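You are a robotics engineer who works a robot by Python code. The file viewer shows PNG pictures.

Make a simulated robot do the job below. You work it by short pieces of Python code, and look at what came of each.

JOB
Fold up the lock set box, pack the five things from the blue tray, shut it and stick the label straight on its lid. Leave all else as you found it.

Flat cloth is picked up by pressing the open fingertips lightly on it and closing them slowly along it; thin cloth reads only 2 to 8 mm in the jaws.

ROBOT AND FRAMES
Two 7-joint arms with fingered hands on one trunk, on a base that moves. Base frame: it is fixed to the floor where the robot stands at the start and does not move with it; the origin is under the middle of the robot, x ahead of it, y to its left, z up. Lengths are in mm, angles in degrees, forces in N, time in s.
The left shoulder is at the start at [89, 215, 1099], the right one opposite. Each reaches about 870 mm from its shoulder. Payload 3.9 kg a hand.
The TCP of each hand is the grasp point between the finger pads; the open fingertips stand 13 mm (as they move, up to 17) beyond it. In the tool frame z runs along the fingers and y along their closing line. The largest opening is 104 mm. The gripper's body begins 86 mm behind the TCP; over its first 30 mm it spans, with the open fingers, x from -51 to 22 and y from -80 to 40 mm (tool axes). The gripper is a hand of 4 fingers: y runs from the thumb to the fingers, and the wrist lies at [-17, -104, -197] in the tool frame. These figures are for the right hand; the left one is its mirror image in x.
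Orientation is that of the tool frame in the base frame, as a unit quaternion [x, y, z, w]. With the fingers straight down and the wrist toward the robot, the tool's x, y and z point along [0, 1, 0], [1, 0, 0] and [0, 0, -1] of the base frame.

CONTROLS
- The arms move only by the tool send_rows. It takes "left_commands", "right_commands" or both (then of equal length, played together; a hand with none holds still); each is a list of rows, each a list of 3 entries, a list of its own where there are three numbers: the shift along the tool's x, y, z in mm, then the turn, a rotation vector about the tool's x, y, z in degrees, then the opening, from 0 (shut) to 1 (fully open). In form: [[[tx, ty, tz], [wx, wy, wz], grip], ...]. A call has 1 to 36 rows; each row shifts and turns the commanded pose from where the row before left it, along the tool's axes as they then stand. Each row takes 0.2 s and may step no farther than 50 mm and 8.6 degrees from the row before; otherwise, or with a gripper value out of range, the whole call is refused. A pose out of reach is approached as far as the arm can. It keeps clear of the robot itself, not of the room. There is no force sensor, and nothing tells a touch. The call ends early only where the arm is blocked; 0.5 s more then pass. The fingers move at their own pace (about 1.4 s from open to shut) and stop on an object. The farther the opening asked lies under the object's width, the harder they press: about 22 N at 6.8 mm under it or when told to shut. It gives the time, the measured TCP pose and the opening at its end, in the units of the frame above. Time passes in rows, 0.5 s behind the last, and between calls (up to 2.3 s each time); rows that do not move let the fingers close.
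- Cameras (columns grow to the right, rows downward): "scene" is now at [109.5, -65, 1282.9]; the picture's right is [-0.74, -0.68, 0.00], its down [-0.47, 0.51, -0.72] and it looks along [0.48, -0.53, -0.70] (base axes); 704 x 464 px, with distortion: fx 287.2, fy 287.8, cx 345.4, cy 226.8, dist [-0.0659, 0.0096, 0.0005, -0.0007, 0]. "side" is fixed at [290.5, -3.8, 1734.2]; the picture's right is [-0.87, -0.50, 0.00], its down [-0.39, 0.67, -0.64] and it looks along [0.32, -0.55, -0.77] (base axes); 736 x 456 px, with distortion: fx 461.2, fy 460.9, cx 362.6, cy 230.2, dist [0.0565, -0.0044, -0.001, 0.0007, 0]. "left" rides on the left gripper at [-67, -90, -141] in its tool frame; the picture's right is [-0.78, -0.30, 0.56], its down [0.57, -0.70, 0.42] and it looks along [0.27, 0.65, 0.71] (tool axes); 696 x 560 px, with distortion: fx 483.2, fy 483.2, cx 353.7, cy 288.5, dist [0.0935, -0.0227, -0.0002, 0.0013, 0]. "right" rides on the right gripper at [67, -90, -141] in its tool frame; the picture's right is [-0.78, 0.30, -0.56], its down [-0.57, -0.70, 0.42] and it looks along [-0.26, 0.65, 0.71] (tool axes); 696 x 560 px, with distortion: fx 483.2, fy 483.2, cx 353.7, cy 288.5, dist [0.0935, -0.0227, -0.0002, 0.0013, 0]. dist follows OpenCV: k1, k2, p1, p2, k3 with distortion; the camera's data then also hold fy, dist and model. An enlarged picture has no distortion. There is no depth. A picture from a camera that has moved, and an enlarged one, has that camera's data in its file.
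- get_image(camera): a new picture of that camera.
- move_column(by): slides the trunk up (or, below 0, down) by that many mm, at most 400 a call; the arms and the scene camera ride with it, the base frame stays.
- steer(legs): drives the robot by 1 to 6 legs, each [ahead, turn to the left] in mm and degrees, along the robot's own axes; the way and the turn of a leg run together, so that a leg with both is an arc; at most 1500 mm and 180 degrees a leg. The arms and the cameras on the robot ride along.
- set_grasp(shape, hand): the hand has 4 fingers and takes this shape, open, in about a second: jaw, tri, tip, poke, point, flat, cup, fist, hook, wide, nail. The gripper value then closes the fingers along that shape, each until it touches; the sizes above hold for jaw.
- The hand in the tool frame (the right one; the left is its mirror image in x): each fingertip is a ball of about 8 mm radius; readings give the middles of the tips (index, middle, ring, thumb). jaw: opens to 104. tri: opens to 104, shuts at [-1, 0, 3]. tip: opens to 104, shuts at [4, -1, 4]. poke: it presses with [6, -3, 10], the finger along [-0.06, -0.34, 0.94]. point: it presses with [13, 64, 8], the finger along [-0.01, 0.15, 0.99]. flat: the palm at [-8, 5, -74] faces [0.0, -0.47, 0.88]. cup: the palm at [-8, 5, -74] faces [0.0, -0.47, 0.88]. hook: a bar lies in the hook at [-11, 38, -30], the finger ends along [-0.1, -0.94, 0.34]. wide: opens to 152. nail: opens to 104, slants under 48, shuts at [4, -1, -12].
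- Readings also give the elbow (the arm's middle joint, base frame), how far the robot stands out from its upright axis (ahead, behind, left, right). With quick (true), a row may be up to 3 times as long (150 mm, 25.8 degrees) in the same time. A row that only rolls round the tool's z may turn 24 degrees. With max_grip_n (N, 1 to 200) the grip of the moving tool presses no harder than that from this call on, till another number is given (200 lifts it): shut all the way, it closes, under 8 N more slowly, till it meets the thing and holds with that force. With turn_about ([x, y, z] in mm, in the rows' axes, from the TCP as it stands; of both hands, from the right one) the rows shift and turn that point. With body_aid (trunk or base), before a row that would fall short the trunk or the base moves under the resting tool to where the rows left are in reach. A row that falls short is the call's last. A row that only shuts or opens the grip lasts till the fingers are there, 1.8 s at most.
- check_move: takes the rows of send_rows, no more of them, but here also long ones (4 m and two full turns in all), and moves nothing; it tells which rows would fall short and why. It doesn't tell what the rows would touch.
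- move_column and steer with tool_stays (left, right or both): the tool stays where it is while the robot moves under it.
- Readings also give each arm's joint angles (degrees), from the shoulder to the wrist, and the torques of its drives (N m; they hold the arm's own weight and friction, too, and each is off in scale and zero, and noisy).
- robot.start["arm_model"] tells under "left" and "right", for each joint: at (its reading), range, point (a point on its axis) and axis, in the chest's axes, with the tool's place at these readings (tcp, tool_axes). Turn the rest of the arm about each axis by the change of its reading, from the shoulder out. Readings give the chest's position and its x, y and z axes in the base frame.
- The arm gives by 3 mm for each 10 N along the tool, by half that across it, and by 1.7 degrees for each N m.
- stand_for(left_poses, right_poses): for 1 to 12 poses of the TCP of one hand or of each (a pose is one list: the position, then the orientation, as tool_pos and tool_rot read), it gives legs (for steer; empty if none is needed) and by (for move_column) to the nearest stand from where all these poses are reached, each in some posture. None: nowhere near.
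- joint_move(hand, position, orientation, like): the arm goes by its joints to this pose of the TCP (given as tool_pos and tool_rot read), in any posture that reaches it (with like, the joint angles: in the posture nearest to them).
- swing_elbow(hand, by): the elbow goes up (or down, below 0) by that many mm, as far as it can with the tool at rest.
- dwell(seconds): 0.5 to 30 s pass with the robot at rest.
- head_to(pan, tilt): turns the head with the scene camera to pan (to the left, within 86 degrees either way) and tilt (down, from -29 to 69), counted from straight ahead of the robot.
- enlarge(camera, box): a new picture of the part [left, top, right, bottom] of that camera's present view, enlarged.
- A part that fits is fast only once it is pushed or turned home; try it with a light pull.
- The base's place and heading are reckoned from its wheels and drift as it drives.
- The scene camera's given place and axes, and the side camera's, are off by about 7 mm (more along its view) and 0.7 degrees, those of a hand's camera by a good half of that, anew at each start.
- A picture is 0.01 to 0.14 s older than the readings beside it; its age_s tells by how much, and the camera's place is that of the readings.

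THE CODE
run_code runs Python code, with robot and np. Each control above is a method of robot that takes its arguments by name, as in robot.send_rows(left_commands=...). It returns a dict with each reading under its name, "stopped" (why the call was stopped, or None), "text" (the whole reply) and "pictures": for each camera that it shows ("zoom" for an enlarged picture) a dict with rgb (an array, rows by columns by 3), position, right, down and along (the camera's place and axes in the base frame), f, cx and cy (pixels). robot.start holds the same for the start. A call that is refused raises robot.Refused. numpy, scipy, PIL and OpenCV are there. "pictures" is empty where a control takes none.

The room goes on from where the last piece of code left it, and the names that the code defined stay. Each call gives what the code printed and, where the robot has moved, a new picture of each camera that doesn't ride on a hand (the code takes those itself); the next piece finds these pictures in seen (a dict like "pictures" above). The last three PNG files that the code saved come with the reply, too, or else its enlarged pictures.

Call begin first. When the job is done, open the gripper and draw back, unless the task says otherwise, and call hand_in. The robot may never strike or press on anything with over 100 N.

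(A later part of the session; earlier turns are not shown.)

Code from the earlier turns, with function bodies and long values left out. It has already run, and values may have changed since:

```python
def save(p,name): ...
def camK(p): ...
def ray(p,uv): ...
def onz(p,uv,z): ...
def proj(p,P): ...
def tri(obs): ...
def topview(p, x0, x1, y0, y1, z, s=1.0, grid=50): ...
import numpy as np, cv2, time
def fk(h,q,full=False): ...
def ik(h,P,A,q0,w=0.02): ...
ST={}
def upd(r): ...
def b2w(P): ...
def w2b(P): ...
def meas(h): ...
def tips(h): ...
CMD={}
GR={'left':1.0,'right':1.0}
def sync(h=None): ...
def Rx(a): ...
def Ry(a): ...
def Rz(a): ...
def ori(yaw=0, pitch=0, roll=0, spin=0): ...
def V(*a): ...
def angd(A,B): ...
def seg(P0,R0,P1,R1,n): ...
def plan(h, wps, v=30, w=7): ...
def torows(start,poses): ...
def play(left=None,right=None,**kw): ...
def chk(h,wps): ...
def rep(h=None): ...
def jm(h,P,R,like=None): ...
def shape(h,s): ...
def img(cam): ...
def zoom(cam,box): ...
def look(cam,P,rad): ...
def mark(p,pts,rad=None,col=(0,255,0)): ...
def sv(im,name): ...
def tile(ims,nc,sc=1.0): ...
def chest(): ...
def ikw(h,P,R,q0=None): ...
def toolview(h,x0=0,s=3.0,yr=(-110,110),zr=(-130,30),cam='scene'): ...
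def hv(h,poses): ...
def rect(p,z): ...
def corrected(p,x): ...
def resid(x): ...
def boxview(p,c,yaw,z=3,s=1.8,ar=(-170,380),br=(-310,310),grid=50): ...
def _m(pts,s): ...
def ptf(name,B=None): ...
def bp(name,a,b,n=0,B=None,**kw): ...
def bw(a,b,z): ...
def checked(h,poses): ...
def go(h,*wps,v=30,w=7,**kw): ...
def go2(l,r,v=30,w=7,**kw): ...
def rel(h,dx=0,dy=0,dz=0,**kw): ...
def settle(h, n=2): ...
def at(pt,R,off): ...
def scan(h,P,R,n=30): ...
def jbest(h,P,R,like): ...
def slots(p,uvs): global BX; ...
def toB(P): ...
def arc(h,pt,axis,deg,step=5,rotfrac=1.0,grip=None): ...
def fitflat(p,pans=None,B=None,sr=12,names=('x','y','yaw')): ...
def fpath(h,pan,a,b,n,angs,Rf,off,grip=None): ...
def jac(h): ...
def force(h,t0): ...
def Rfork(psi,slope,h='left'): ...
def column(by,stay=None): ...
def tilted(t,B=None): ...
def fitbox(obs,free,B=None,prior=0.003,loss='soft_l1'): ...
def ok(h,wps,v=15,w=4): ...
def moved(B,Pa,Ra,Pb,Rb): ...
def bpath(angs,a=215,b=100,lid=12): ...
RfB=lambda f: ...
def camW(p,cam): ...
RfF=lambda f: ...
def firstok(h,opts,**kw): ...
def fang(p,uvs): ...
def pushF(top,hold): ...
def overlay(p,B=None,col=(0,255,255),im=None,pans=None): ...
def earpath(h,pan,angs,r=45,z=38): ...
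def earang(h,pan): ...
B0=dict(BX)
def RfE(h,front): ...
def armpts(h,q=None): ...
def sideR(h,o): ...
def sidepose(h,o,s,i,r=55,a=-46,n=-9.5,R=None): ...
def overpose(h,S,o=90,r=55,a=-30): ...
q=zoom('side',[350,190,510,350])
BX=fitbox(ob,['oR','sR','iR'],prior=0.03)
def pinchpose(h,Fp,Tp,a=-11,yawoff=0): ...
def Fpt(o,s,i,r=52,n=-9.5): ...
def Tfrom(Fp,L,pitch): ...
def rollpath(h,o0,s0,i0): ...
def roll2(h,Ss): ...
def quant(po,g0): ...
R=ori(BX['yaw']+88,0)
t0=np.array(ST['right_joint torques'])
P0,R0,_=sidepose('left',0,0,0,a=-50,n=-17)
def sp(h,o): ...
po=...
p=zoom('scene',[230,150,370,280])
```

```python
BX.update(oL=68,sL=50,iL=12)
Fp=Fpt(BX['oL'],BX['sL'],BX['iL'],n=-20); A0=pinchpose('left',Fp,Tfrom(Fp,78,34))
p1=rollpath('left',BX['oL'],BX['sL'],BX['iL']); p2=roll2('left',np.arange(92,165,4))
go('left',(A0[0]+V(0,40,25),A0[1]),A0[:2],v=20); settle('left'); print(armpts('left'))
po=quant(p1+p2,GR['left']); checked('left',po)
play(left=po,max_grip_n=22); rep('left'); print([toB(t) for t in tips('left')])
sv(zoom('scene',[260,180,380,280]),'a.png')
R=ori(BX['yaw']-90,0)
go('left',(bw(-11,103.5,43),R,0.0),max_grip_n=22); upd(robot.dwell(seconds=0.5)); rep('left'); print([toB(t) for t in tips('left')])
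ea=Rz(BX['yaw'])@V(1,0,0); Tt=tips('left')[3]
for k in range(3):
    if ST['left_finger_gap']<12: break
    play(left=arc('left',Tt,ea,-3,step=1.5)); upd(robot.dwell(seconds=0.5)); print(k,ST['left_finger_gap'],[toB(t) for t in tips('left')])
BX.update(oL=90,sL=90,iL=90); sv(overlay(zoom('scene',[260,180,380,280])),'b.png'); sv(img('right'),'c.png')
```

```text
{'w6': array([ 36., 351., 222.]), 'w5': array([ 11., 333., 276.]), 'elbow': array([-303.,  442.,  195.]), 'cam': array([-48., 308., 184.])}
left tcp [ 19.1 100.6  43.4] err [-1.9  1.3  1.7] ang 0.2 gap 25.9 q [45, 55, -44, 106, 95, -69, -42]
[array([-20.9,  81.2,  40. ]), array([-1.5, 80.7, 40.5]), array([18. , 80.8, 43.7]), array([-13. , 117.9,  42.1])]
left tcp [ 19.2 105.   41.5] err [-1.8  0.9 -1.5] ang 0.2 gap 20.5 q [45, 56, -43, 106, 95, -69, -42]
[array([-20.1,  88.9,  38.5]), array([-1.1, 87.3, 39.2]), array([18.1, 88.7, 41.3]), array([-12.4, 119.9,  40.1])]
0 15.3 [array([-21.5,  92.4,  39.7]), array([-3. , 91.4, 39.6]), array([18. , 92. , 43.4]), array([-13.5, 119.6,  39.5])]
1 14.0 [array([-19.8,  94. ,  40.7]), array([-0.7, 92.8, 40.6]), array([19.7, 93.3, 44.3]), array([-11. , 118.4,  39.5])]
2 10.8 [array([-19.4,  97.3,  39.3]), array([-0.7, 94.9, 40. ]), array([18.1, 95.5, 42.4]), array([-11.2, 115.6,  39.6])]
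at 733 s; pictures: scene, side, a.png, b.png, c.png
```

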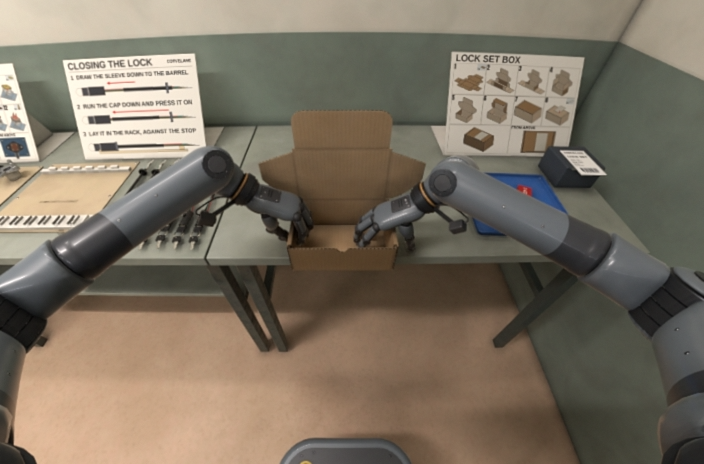

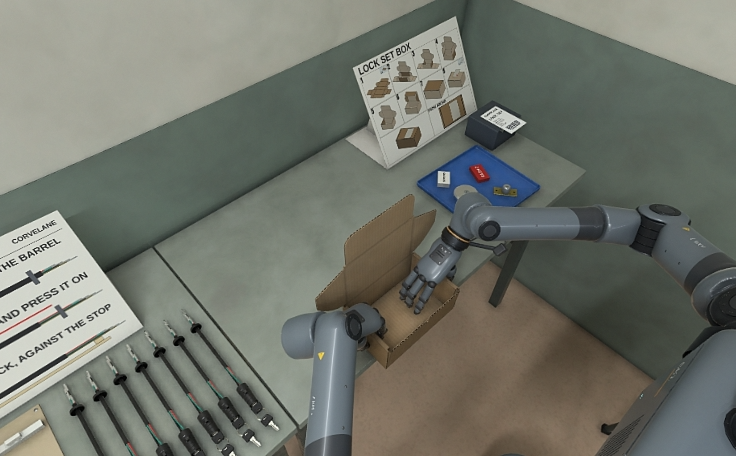

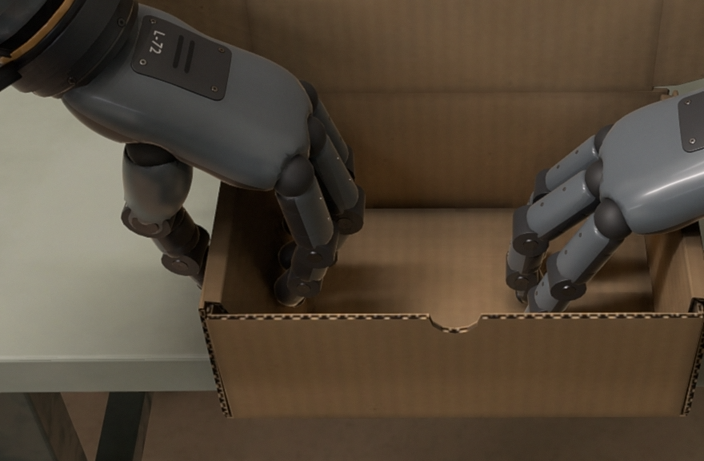

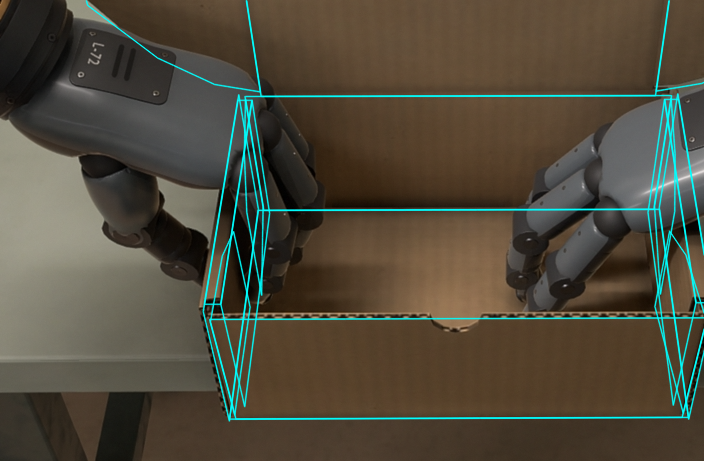

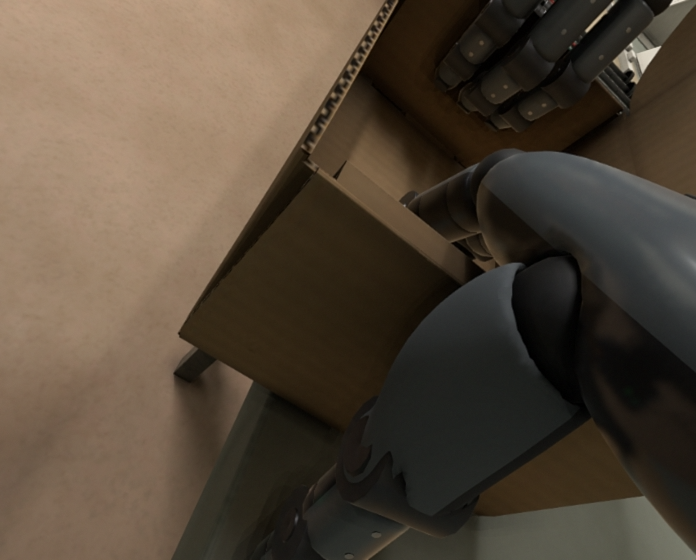

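```python
Tt=tips('left')[3]
play(left=arc('left',Tt,ea,12,step=1.5)); rel('left',dz=-4,v=1.5); upd(robot.dwell(seconds=3)); rep('left'); print([toB(t) for t in tips('left')])
R=ori(BX['yaw']-90,0)
go('left',(None,None,0.15)); go('left',(bw(-11,105,42),R,0.45),v=5); upd(robot.dwell(seconds=1))
go('left',(bw(-11,105,115),),v=15); go('left',(bw(-90,280,150),ori(-50,20)),v=25); upd(robot.dwell(seconds=1))
sv(zoom('right',[330,0,680,200]),'a.png')
go('right',(bw(-10,-97,26),),v=6); go('right',(bw(-10,-97,120),),v=15); go('right',(bw(-70,-90,150),ori(50,5)),v=25); upd(robot.dwell(seconds=1))
sv(overlay(img('right'),pans=['floor','F','B','lid']),'b.png'); sv(zoom('side',[320,190,480,380]),'c.png')
```

```text
left tcp [ 20.7 106.1  40.8] err [-0.3  2.3  1.7] ang 0.3 gap 9.1 q [46, 55, -45, 106, 93, -71, -40]
[array([-18.7,  96.4,  37.2]), array([-0.3, 95.4, 37.3]), array([18.3, 95.5, 41. ]), array([-10.4, 116.6,  39.2])]
at 757 s; pictures: scene, side, a.png, b.png, c.png
```

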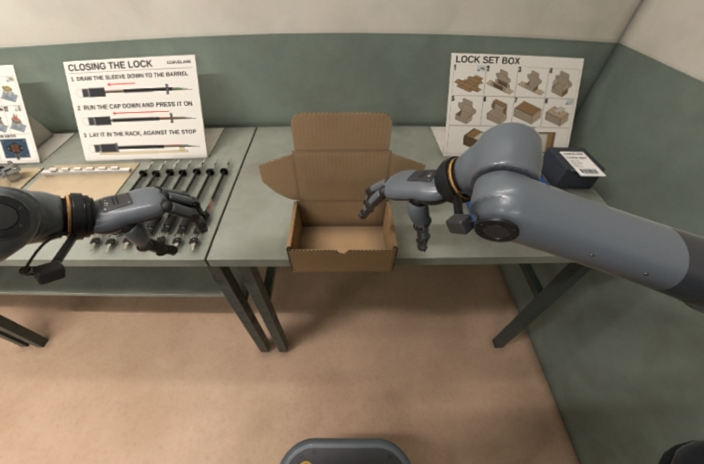

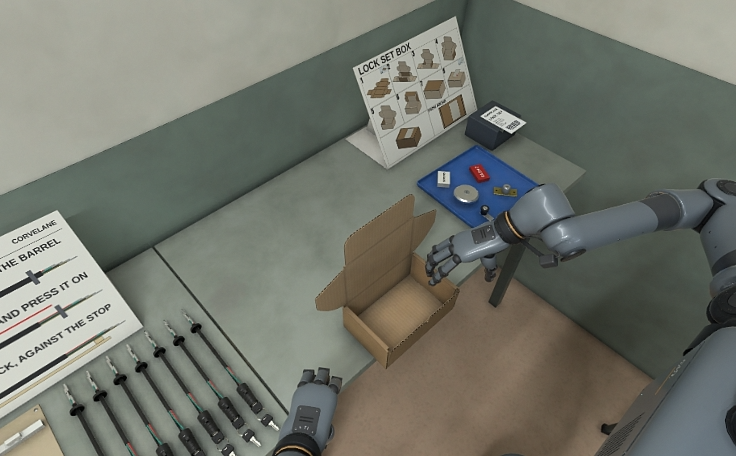

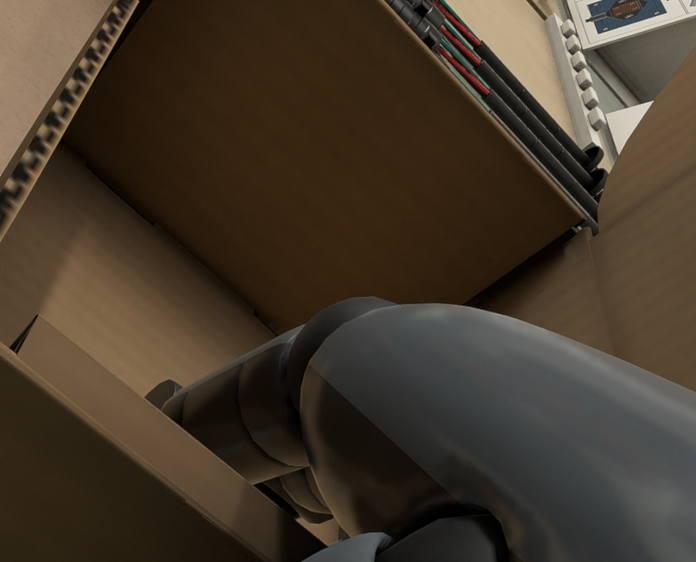

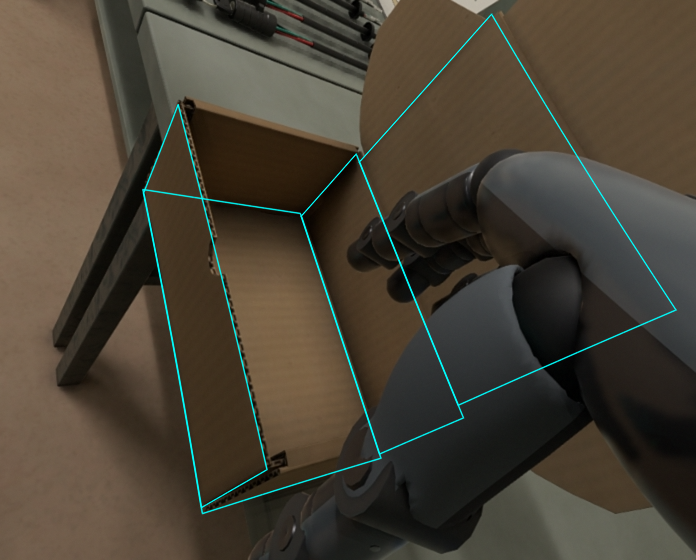

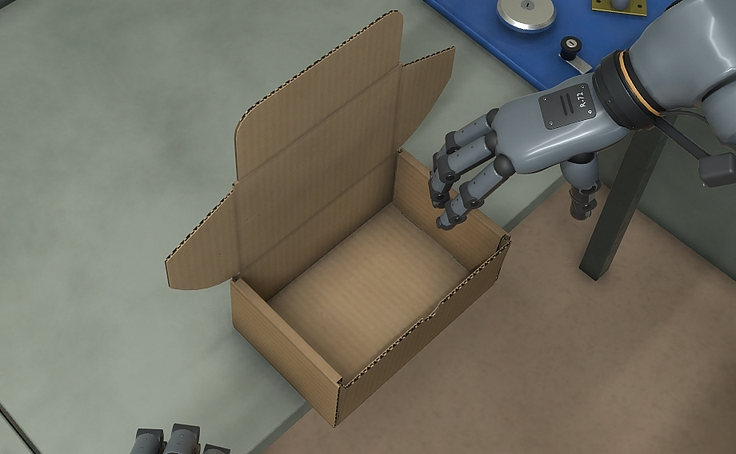

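```python
BX.update(F=88,B=89)
go('right',(None,None,0.1))
R=ori(BX['yaw']+2,40)
go('right',(bw(-125,-20,140),ori(20,30)),(bw(-105,10,60),R),(bw(-95,10,26),),v=20); settle('right'); rep('right'); print([toB(t) for t in tips('right')])
go('right',(bw(-2,10,26),),v=6); rep('right'); print([toB(t) for t in tips('right')])
go('right',(CMD['right'][0]+V(-40,0,10),),v=10)
firstok('right',[[(V(-40,-120,120),ori(25,30)),(V(-20,-300,190),ori(15,10))]],v=30)
B0=dict(BX); B0['x']+=83
q=zoom('side',[290,160,450,350]); p=zoom('scene',[250,85,440,255]); pn=['floor','F','B','lid','tuck','dL','dR','oL','oR']
sv(overlay(q,B0,pans=pn),'a.png'); sv(overlay(p,B0,pans=pn),'b.png')
```

```text
right hand would fall short: row 4, 5, 6 (row 4: the arm would meet the robot's body; short by 9.0 mm and 4.0 degrees; another posture of the arm reaches the last pose; with body_aid the robot looks for a place from which the rows are in reach)
Traceback (most recent call last):
  File "code93", line 5, in <module>
    go('right',(bw(-125,-20,140),ori(20,30)),(bw(-105,10,60),R),(bw(-95,10,26),),v=20); settle('right'); rep('right'); print([toB(t) for t in tips('right')])
    ~~^^^^^^^^^^^^^^^^^^^^^^^^^^^^^^^^^^^^^^^^^^^^^^^^^^^^^^^^^^^^^^^^^^^^^^^^^^^^^^^^
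RuntimeError: reach
at 761 s; pictures: scene, side
```

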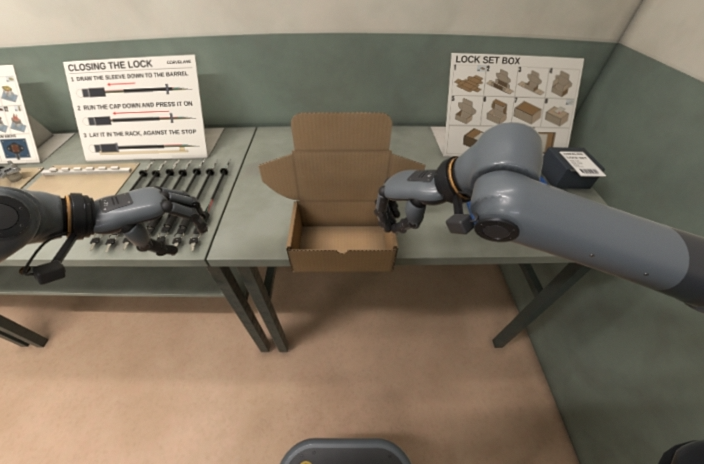

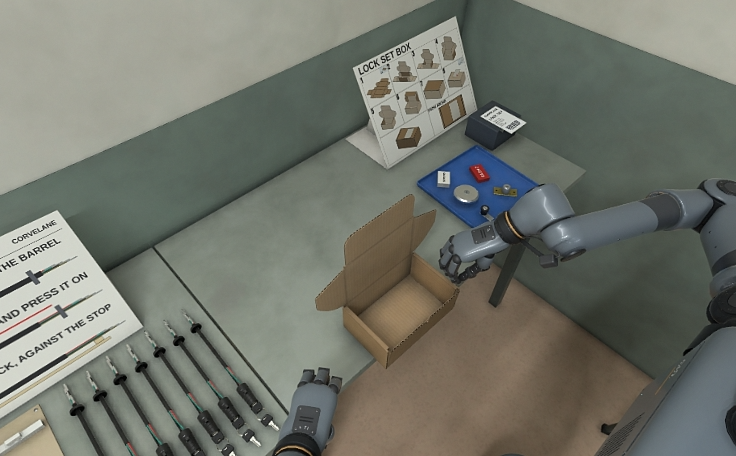

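```python
R=ori(BX['yaw']+90,0); pn=['floor','F','B','lid','tuck','dL','dR','oL','oR']
go('right',(bw(-11,-105.5,125),R,0.35),v=25); settle('right'); go('right',(bw(-11,-105.5,50),),v=15); go('right',(None,None,0),max_grip_n=16); rep('right')
go('right',(CMD['right'][0]+V(85,-10,1),),v=6); rep('right')
B0=dict(BX); B0['x']+=85; B0['y']-=10
q=zoom('side',[290,160,450,350]); p=zoom('scene',[250,85,440,255])
sv(overlay(q,B0,pans=pn),'a.png'); sv(overlay(p,B0,pans=pn),'b.png')
```

```text
right tcp [  19.4 -104.1   50.6] err [-1.9  0.8  0.6] ang 0.1 gap 5.4 q [49, 56, -47, 106, 97, -68, -42]
right tcp [ 106.1 -115.4   51.8] err [-0.2 -0.5  0.8] ang 0.1 gap 5.1 q [58, 45, -48, 80, 99, -73, -54]
at 771 s; pictures: scene, side, a.png, b.png
```

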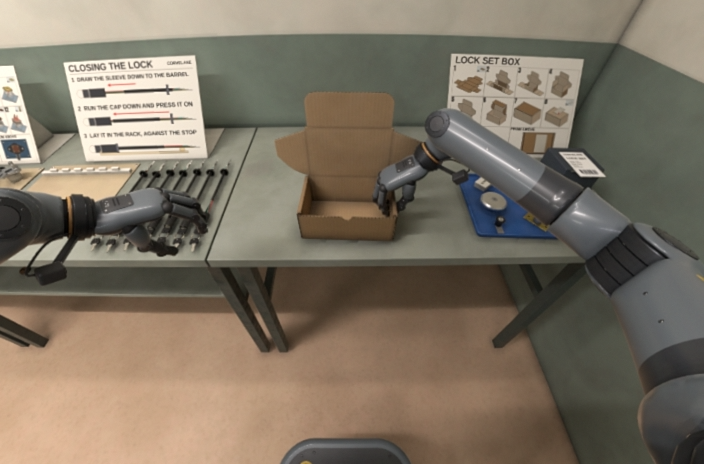

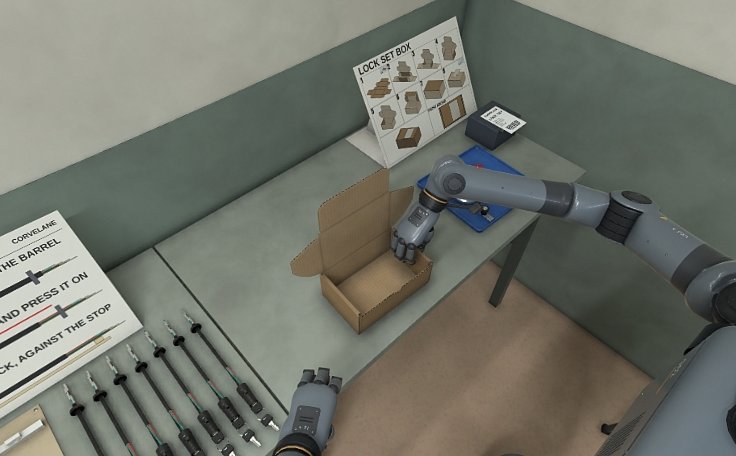

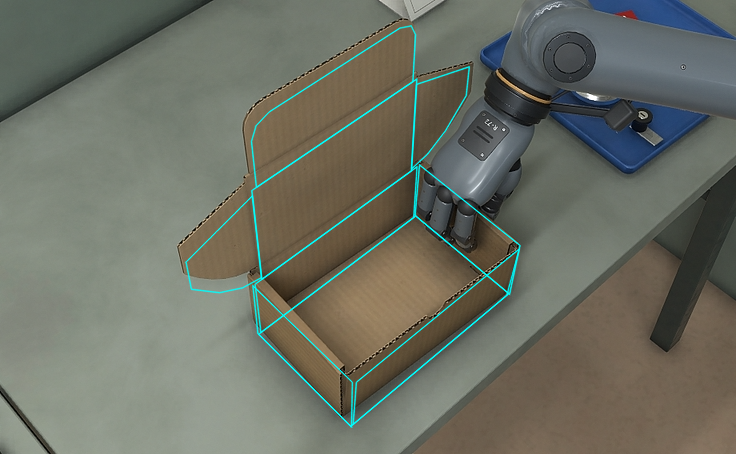

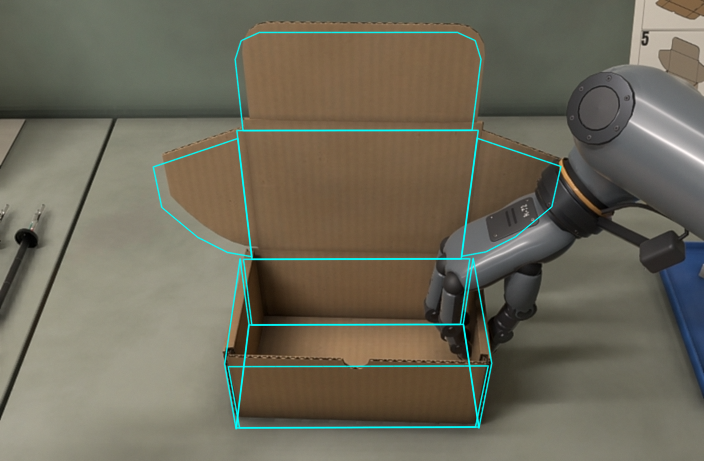

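```python
go('right',(None,None,0.35)); rel('right',dz=80,v=15); go('right',(V(10,-230,170),ori(50,10)),(V(-30,-330,200),ori(20,10)),v=30)
upd(robot.steer(legs=[[115,0]])); column(70); print(chest()[0]); rep()
upd(robot.head_to(pan=0,tilt=48))
B0=dict(BX); B0.update(x=128,y=-10,yaw=-2)
q=zoom('side',[280,155,450,345]); p=zoom('scene',[240,110,450,310])
sv(overlay(q,B0,pans=pn),'a.png'); sv(overlay(p,B0,pans=pn),'b.png')
```

```text
[-399.9   -2.6  390.8]
left tcp [ 57.6 280.1 216.2] err [0. 0. 0.] ang 0.0 gap 46.5 q [-33, 82, 32, 132, 115, -42, -33]
right tcp [  83.3 -328.5  270.5] err [0. 0. 0.] ang 0.0 gap 35.6 q [22, 138, -29, 138, 118, -12, 8]
at 782 s; pictures: scene, side, a.png, b.png
```

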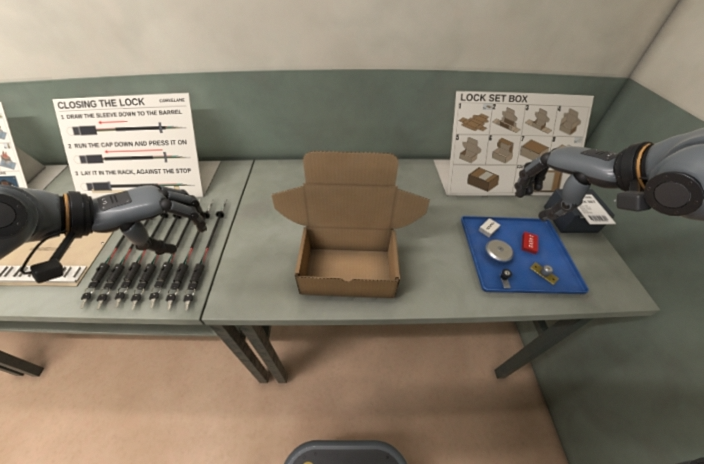

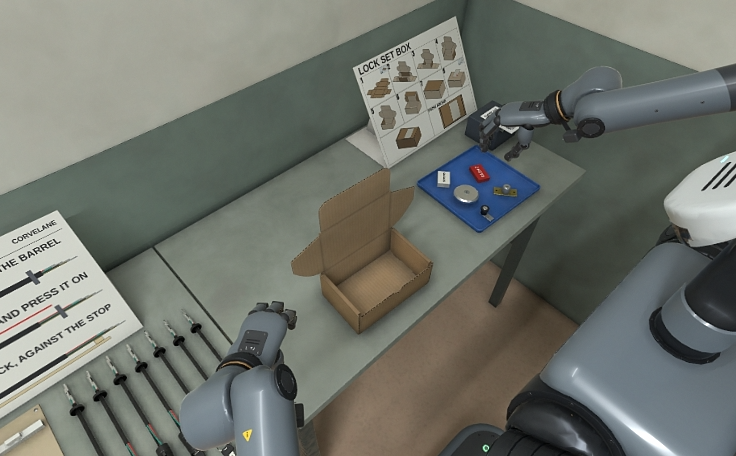

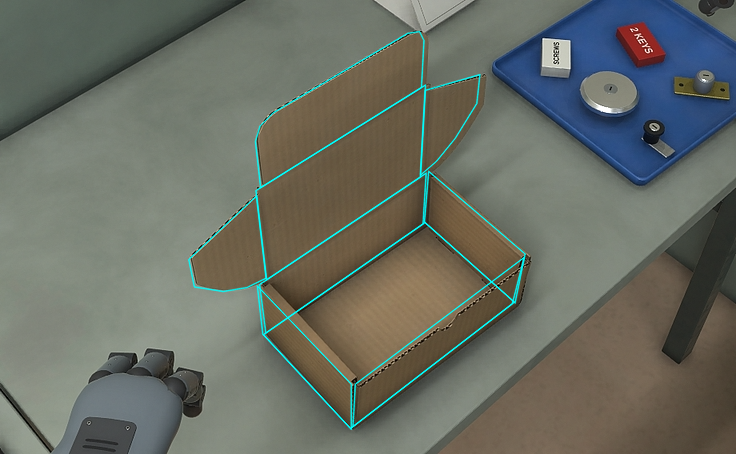

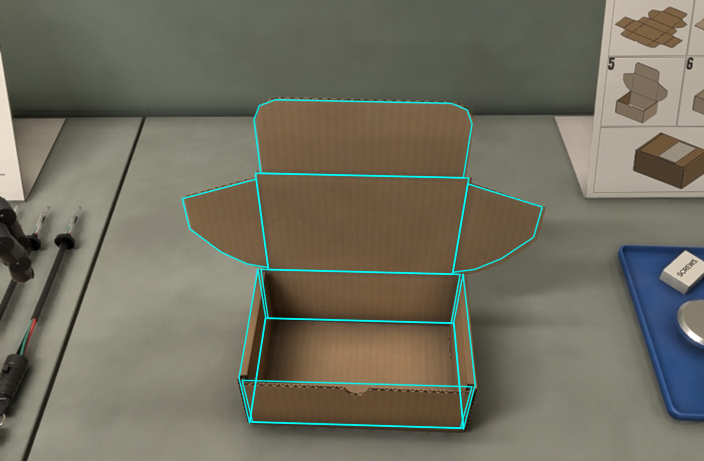

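```python
BX.update(x=125.5,y=-11.5,yaw=-2.4,F=86.5,B=88)
upd(robot.head_to(pan=-38,tilt=45))
go('right',(V(70,-540,170),ori(0,0)),v=40); rep('right')
Tq=look('side',V(170,-450,10),100); Tp=look('scene',V(170,-450,10),110); Tr=img('right')
sv(Tq,'a.png'); sv(Tp,'b.png'); sv(Tr,'c.png')
```

```text
right tcp [  70.6 -542.1  170.8] err [ 0.6 -2.1  0.8] ang 0.1 gap 35.6 q [16, 125, -45, 113, 116, -19, 1]
at 785 s; pictures: scene, side, a.png, b.png, c.png
```

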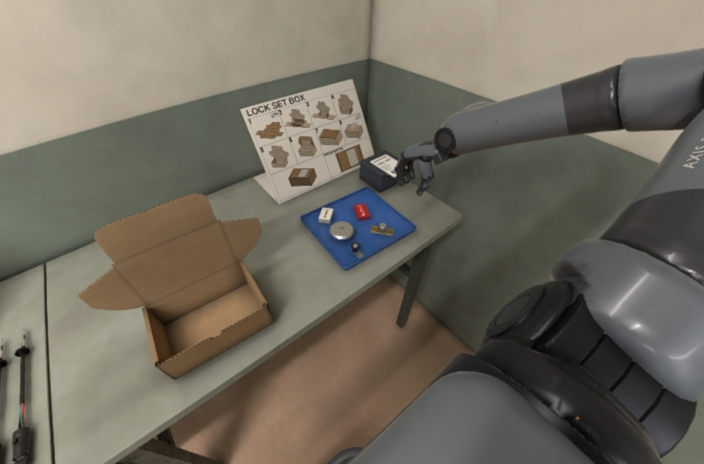

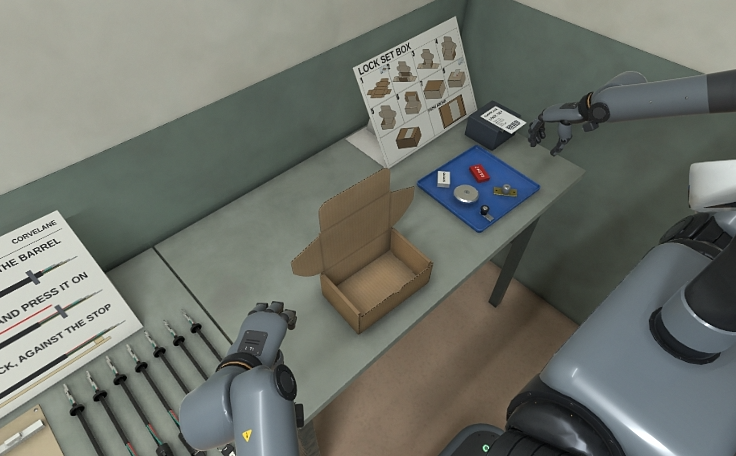

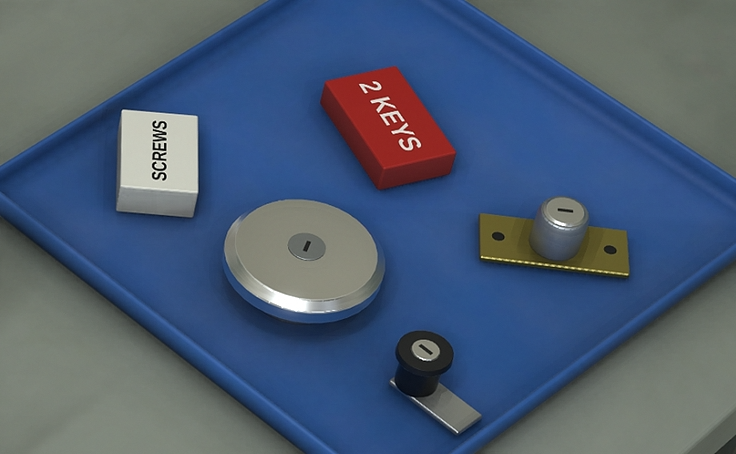

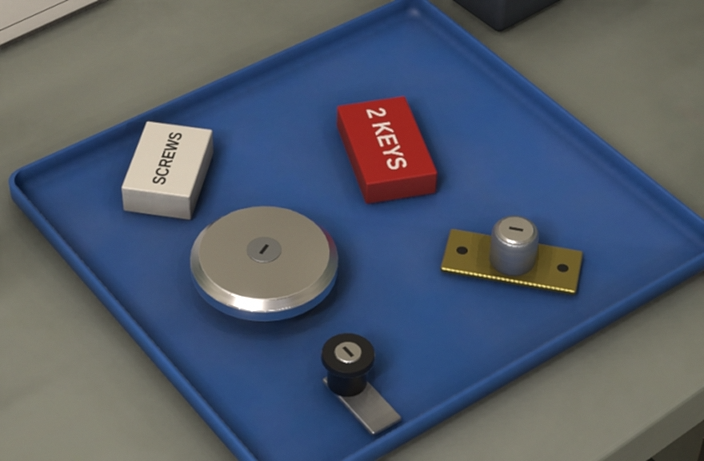

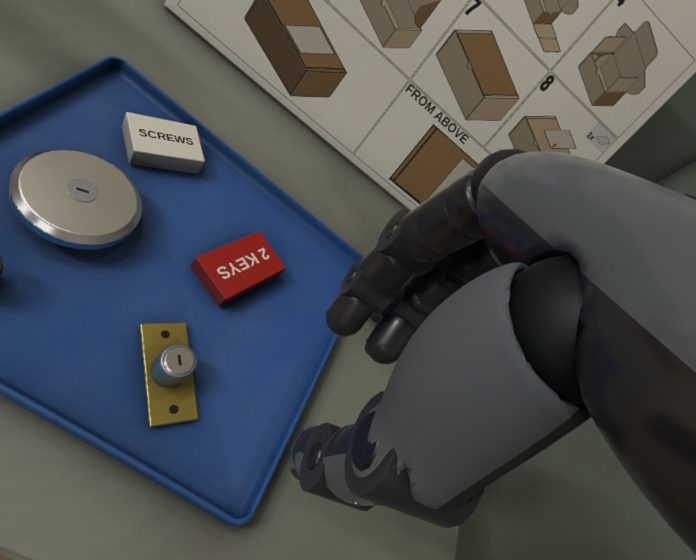

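```python
def T3(name,a,b,c=None):
    o=[(Tq,a),(Tp,b)]+([(Tr,c)] if c else []); X,e=tri(o); print(name,X,e); return X
sc=np.array([T3('sA',(122,110),(146,122),(196,126)),T3('sB',(198,116),(214,130),(204,160)),T3('sC',(197,193),(190,198),(132,148)),T3('sD',(119,186),(123,187),(126,112))])
T3('sCbottom',(193,217),(190,219),(129,166))
ky=np.array([T3('k1',(325,81),(337,105),(259,232)),T3('k2',(397,66),(406,96),(285,266)),T3('k3',(456,152),(437,173),(220,293)),T3('k4',(383,169),(366,184),(192,258))])
cap=T3('cap',(306,246),(264,249),(82,190)); seat=T3('seat',(565,210),(516,229),(179,360))
h1=T3('h1',(498,236),(462,250),(165,334)); h2=T3('h2',(610,249),(562,268),(173,409))
side=T3('side',(426,350),(348,352)); c1=T3('c1',(457,432),(374,433)); c2=T3('c2',(481,414),(402,418))
for nm,c in (('screws',sc),('keys',ky)):
    print(nm,c.mean(0),[ (round(float(np.linalg.norm((c[(i+1)%4]-c[i])[:2])),1),round(float(np.degrees(np.arctan2(*(c[(i+1)%4]-c[i])[1::-1]))),1)) for i in range(4)])
print('cap dia',np.linalg.norm(onz(Tq,(224,255),cap[2]-5)-onz(Tq,(385,265),cap[2]-5)),'seat dia',np.linalg.norm(onz(Tq,(531,235),seat[2]-14)-onz(Tq,(588,240),seat[2]-14)),'side dia',np.linalg.norm(onz(Tq,(395,353),side[2]-2)-onz(Tq,(454,358),side[2]-2)),np.linalg.norm(onz(Tq,(396,378),12)-onz(Tq,(438,384),12)))
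print('plate',[onz(Tq,uv,h1[2]) for uv in [(480,213),(627,230),(629,274),(480,257)]])
print('cap edge',[onz(Tq,uv,z) for uv,z in [((303,300),cap[2]),((303,311),cap[2]-4),((303,323),cap[2]-12)]])
```

```text
sA [ 285.4 -413.1   22.3] [1.2, 1.8, 0.7]
sB [ 258.6 -434.6   24.1] [0.7, 1.6, 1.0]
sC [ 226.4 -396.4   24. ] [0.9, 1.7, 0.9]
sD [ 253.1 -376.    22.3] [1.0, 1.0, 0.1]
sCbottom [ 227.6 -398.3    6.7] [1.4, 1.6, 0.7]
k1 [ 237.  -497.6   20.8] [1.2, 1.3, 0.4]
k2 [ 220.  -527.8   23.7] [0.7, 1.7, 1.2]
k3 [ 165.  -498.9   26.9] [0.7, 1.8, 1.3]
k4 [ 182.2 -470.7   21.6] [1.4, 1.0, 1.0]
cap [ 169.7 -398.4   32.6] [1.0, 1.3, 0.4]
seat [ 109.6 -500.5   30.4] [1.1, 1.4, 0.5]
h1 [ 128.7 -485.9   10.4] [1.1, 1.4, 0.6]
h2 [  90.7 -515.1   10.7] [1.3, 1.6, 0.6]
side [  96.9 -387.5   33.7] [0.8, 0.8]
c1 [  69.  -379.7   11.8] [0.9, 0.9]
c2 [  68.1 -394.9   11.8] [1.2, 1.2]
screws [ 255.9 -405.    23.2] [(34.3, -141.3), (49.9, 130.1), (33.6, 37.4), (49.2, -49.1)]
keys [ 201.1 -498.7   23.3] [(34.6, -119.4), (62.1, 152.3), (33.0, 58.8), (61.1, -26.1)]
cap dia 68.24306670293078 seat dia 24.463071536328762 side dia 24.11527063969715 17.386936407118927
plate [array([ 142.8, -493.1,   10.4]), array([  92.9, -532.6,   10.4]), array([  76.3, -510.8,   10.4]), array([ 126.1, -471. ,   10.4])]
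cap edge [array([ 150.5, -373.9,   32.6]), array([ 148.4, -372.5,   28.6]), array([ 147.9, -374. ,   20.6])]
at 785 s; pictures: none, as the robot has not moved
```

```python
def T2(b,c): return tri([(Tp,b),(Tr,c)])
for nm,b,c,X in [('cap',(264,249),(82,190),cap),('seat',(516,229),(179,360),seat),('sA',(146,122),(196,126),sc[0]),('sD',(123,187),(126,112),sc[3]),('k1',(337,105),(259,232),ky[0]),('k4',(366,184),(192,258),ky[3])]:
    Y,e=T2(b,c); print(nm,Y,e,Y-X)
shape('right','tri'); go('right',(None,None,0.38))
def circ(p,c,r,col=(0,255,0),im=None):
    im=p['rgb'].copy() if im is None else im
    t=np.linspace(0,2*np.pi,40); P=np.array(c)+np.c_[r*np.cos(t),r*np.sin(t),0*t]
    cv2.polylines(im,[(proj(p,P)*16).astype(np.int32)],True,col,1,cv2.LINE_AA,4); return im
R=ori(0,0)
q_,e_=ikw('right',V(97,-387,26),R,[20,70,-40,120,60,-60,50]); print(q_,e_)
go('right',(V(97,-386,150),R),v=35); go('right',(V(97,-386,75),R),v=25); settle('right'); rep('right')
Rp=img('right'); im=circ(Rp,side,12); circ(Rp,cap,30,im=im); circ(Rp,seat,10,im=im); sv(im,'a.png')
```

```text
cap [ 170.7 -398.2   30.8] [0.5, 0.5] [ 1.1  0.2 -1.8]
seat [ 111.2 -501.1   27.4] [0.2, 0.2] [ 1.6 -0.6 -3. ]
sA [ 287.8 -413.    19.7] [0.8, 0.8] [ 2.4  0.1 -2.6]
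sD [ 253.4 -375.8   21.4] [0.5, 0.5] [ 0.2  0.2 -0.9]
k1 [ 239.1 -498.1   18. ] [0.0, 0.0] [ 2.1 -0.5 -2.8]
k4 [ 183.  -470.8   19.6] [0.5, 0.5] [ 0.8 -0.1 -2. ]
[ -5.5  81.1 -25.8 118.2  35.4 -39.6  51.6] 0.014748047834749185
right tcp [  99.6 -387.    76. ] err [ 2.6 -1.   1. ] ang 0.2 gap 39.3 q [1, 98, -32, 124, 41, -34, 61]
at 791 s; pictures: scene, side, a.png
```

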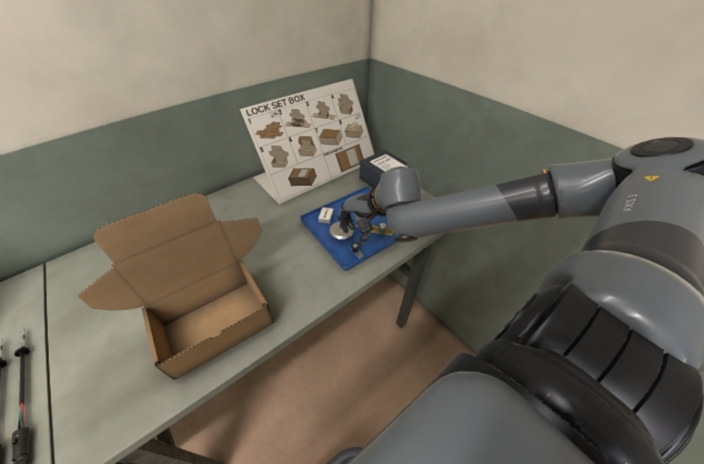

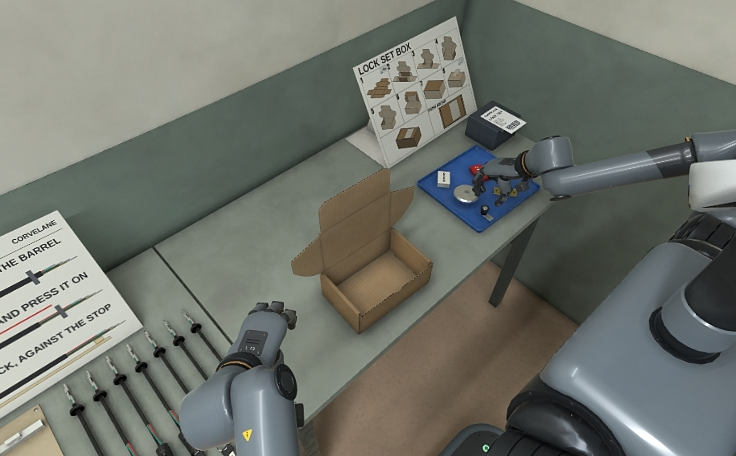

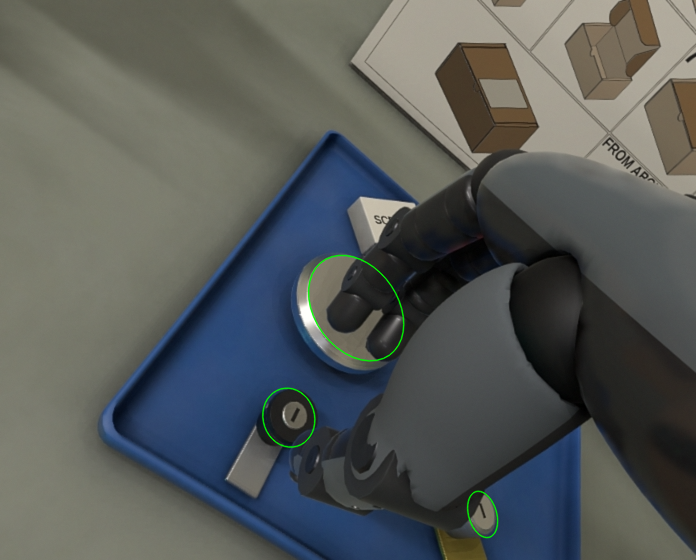

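```python
side2,e=tri([(Tp,(348,352)),(Rp,(294,415))]); print(side2,e)
def aim(h,P,R=None,tol=0.8,n=3):
    # bring the measured TCP to P in free air
    R=CMD[h][1] if R is None else R
    for i in range(n):
        d=np.array(P)-meas(h)[0]
        if np.linalg.norm(d)<tol: break
        play(**{h:plan(h,[(CMD[h][0]+d,R)],v=10)})
    print('aim',meas(h)[0]-P)
G=V(side2[0]-0.5,side2[1]+1.5,25)
go('right',(None,None,0.32)); aim('right',G+V(0,0,25)); rel('right',dz=-25,v=6); aim('right',G,n=1)
go('right',(None,None,0),max_grip_n=10); upd(robot.dwell(seconds=0.7)); rep('right'); print(tips('right'))
rel('right',dz=50,v=10); rep('right'); sv(img('right'),'a.png'); sv(look('side',meas('right')[0],70),'b.png')
```

```text
[ 104.  -393.5   22. ] [0.2, 0.2]
aim [-0.5 -0.7  0.7]
aim [ 0.1 -0.   2.5]
right tcp [ 104.6 -392.    22.4] err [ 3.7 -1.   1.7] ang 0.2 gap 11.5 q [2, 87, -36, 117, 34, -34, 58]
[[ 118.8 -384.4   18. ]
 [ 111.5 -402.4   19.7]
 [  96.4 -421.9   82.4]
 [  90.1 -392.1   19.5]]
right tcp [ 102.2 -391.3   71.4] err [ 1.4 -0.3  0.7] ang 0.3 gap 11.6 q [2, 96, -32, 122, 42, -34, 59]
at 800 s; pictures: scene, side, a.png, b.png
```

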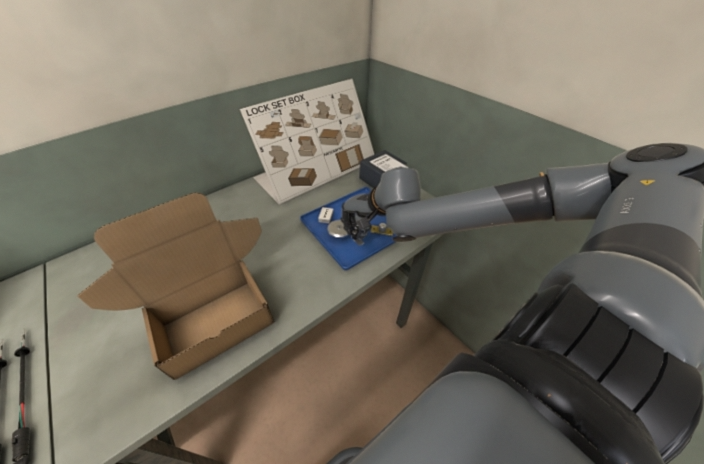

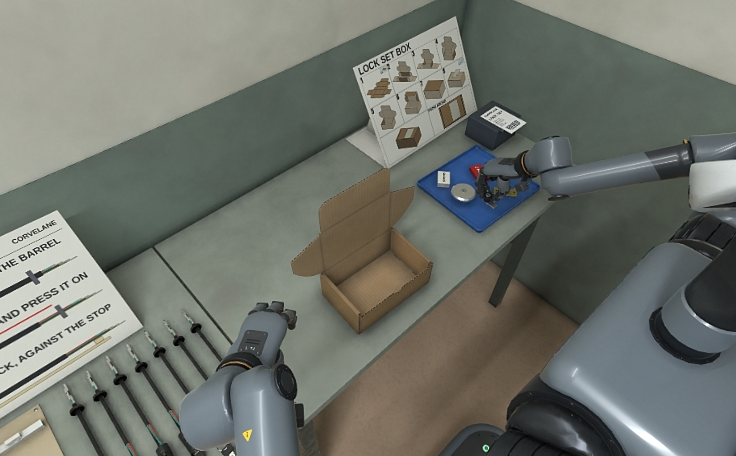

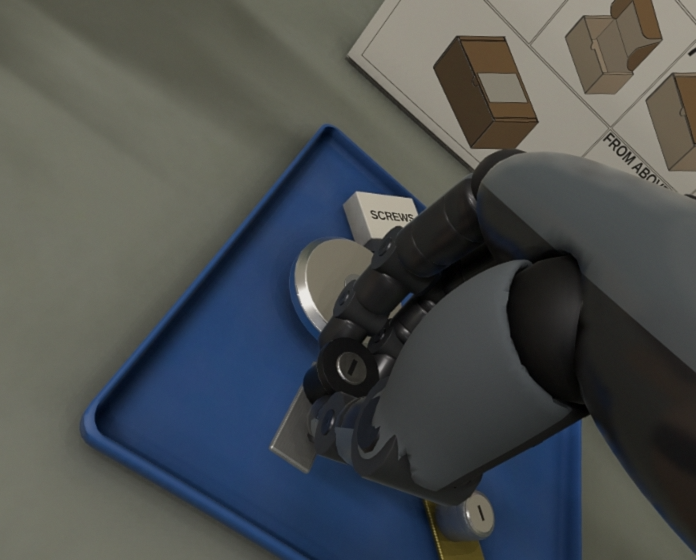

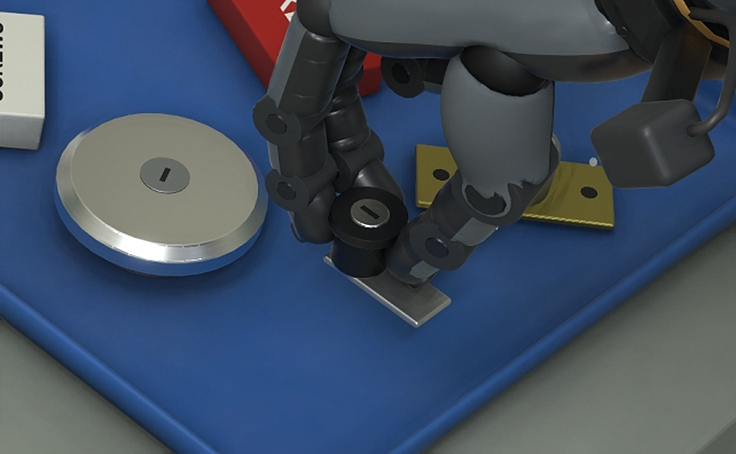

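```python
upd(robot.head_to(pan=-10,tilt=50))
R=ori(BX['yaw']+90,0)
go('right',(V(100,-390,135),),v=25)
firstok('right',[[(V(85,-250,135),ori(60,0)),(bw(-38,-5,130),R)]],v=25); aim('right',bw(-38,-5,130)); rep('right'); print(armpts('right'))
rel('right',dz=-95,v=15); aim('right',bw(-38,-5,34)); rep('right')
sv(overlay(look('side',bw(0,0,50),110),pans=pn),'a.png'); sv(overlay(img('right'),pans=pn),'b.png')
```

```text
option 0
aim [1.2 1.6 2.4]
right tcp [ 88.5 -13.3 132.4] err [4.3 0.3 2.2] ang 0.5 gap 9.7 q [48, 49, -50, 117, 83, -65, -22]
{'w6': array([  98., -118.,  329.]), 'w5': array([ 42., -98., 342.]), 'elbow': array([-112., -399.,  290.]), 'cam': array([  16., -100.,  272.])}
aim [-1.  -0.2 -1.9]
right tcp [ 86.4 -15.1  32.1] err [ 1.9 -0.8 -0.2] ang 0.4 gap 10.5 q [42, 45, -56, 110, 76, -58, -28]
at 811 s; pictures: scene, side, a.png, b.png
```

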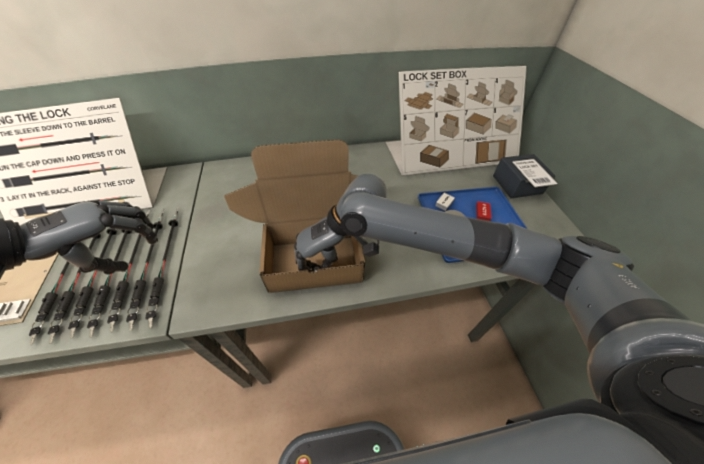

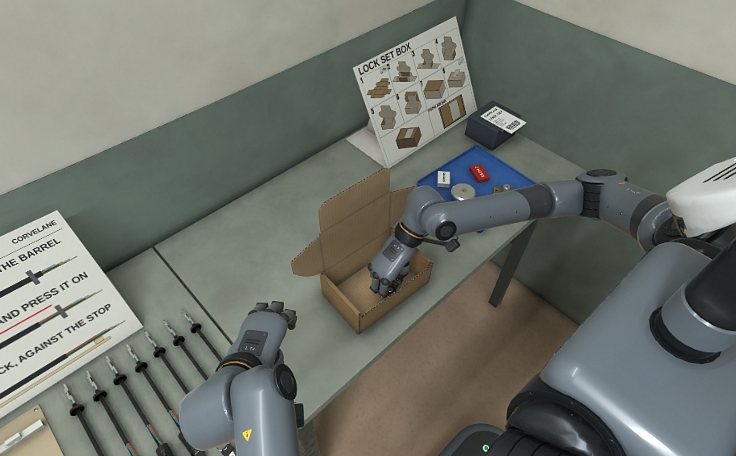

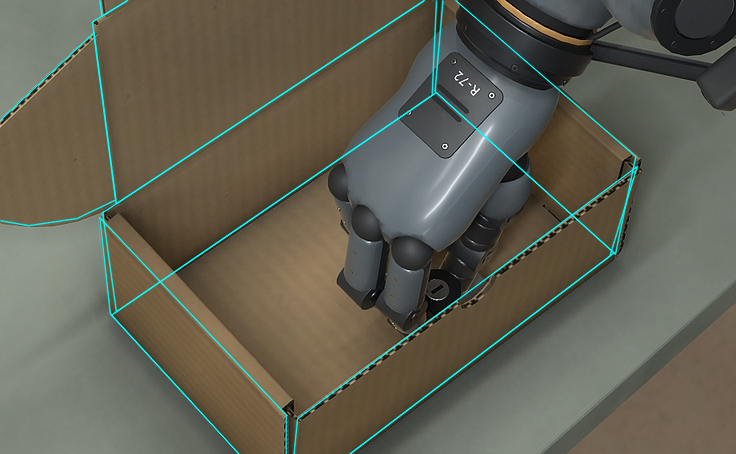

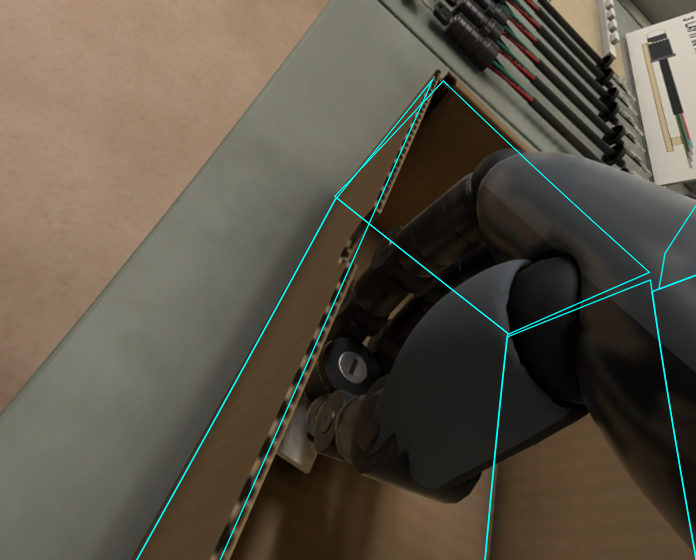

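```python
Rp=img('right'); P,R=meas('right')
for uv,zt in [((270,446),11),((306,472),11),((351,367),-10)]:
    X=onz(Rp,uv,P[2]-zt); print(R.T@(X-P),toB(X))
```

```text
[ 11.5 -28.6  11. ] [-50.5 -33.8  21.1]
[ -3.9 -29.8  11.1] [-35.1 -35.1  21.1]
[  3.3   0.6 -10. ] [-42.3  -4.6  42.1]
at 811 s; pictures: none, as the robot has not moved
```

```python
rel('right',dx=5,v=5); t0=np.array(ST['right_joint torques'])
for z in [26,23,21,19.5]:
    go('right',(V(*CMD['right'][0][:2],z),),v=3); print(z,meas('right')[0][2],force('right',t0))
go('right',(None,None,0.3)); upd(robot.dwell(seconds=0.5)); rel('right',dz=25,v=6); sv(img('right'),'a.png'); rel('right',dz=90,v=20)
firstok('right',[[(V(100,-250,135),ori(80,0)),(V(150,-385,110),ori(80,0),0.82)]],v=30); rep('right')
Rp=img('right'); sv(circ(Rp,cap+V(0,0,-2),30),'b.png'); Tq=look('side',V(170,-450,10),100); sv(circ(Tq,cap,30),'c.png')
```

```text
26 27.05799084355408 [1.  0.8 0.3]
23 24.157990843554103 [ 1.3  2.2 -0.2]
21 21.657990843554103 [0.5 0.3 0.6]
19.5 21.05799084355408 [0.3 0.1 0.6]
option 0
right tcp [ 152.5 -387.2  109.5] err [ 2.5 -2.2 -0.5] ang 0.2 gap 87.7 q [35, 72, -30, 83, 112, -79, -71]
at 823 s; pictures: scene, side, a.png, b.png, c.png
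```

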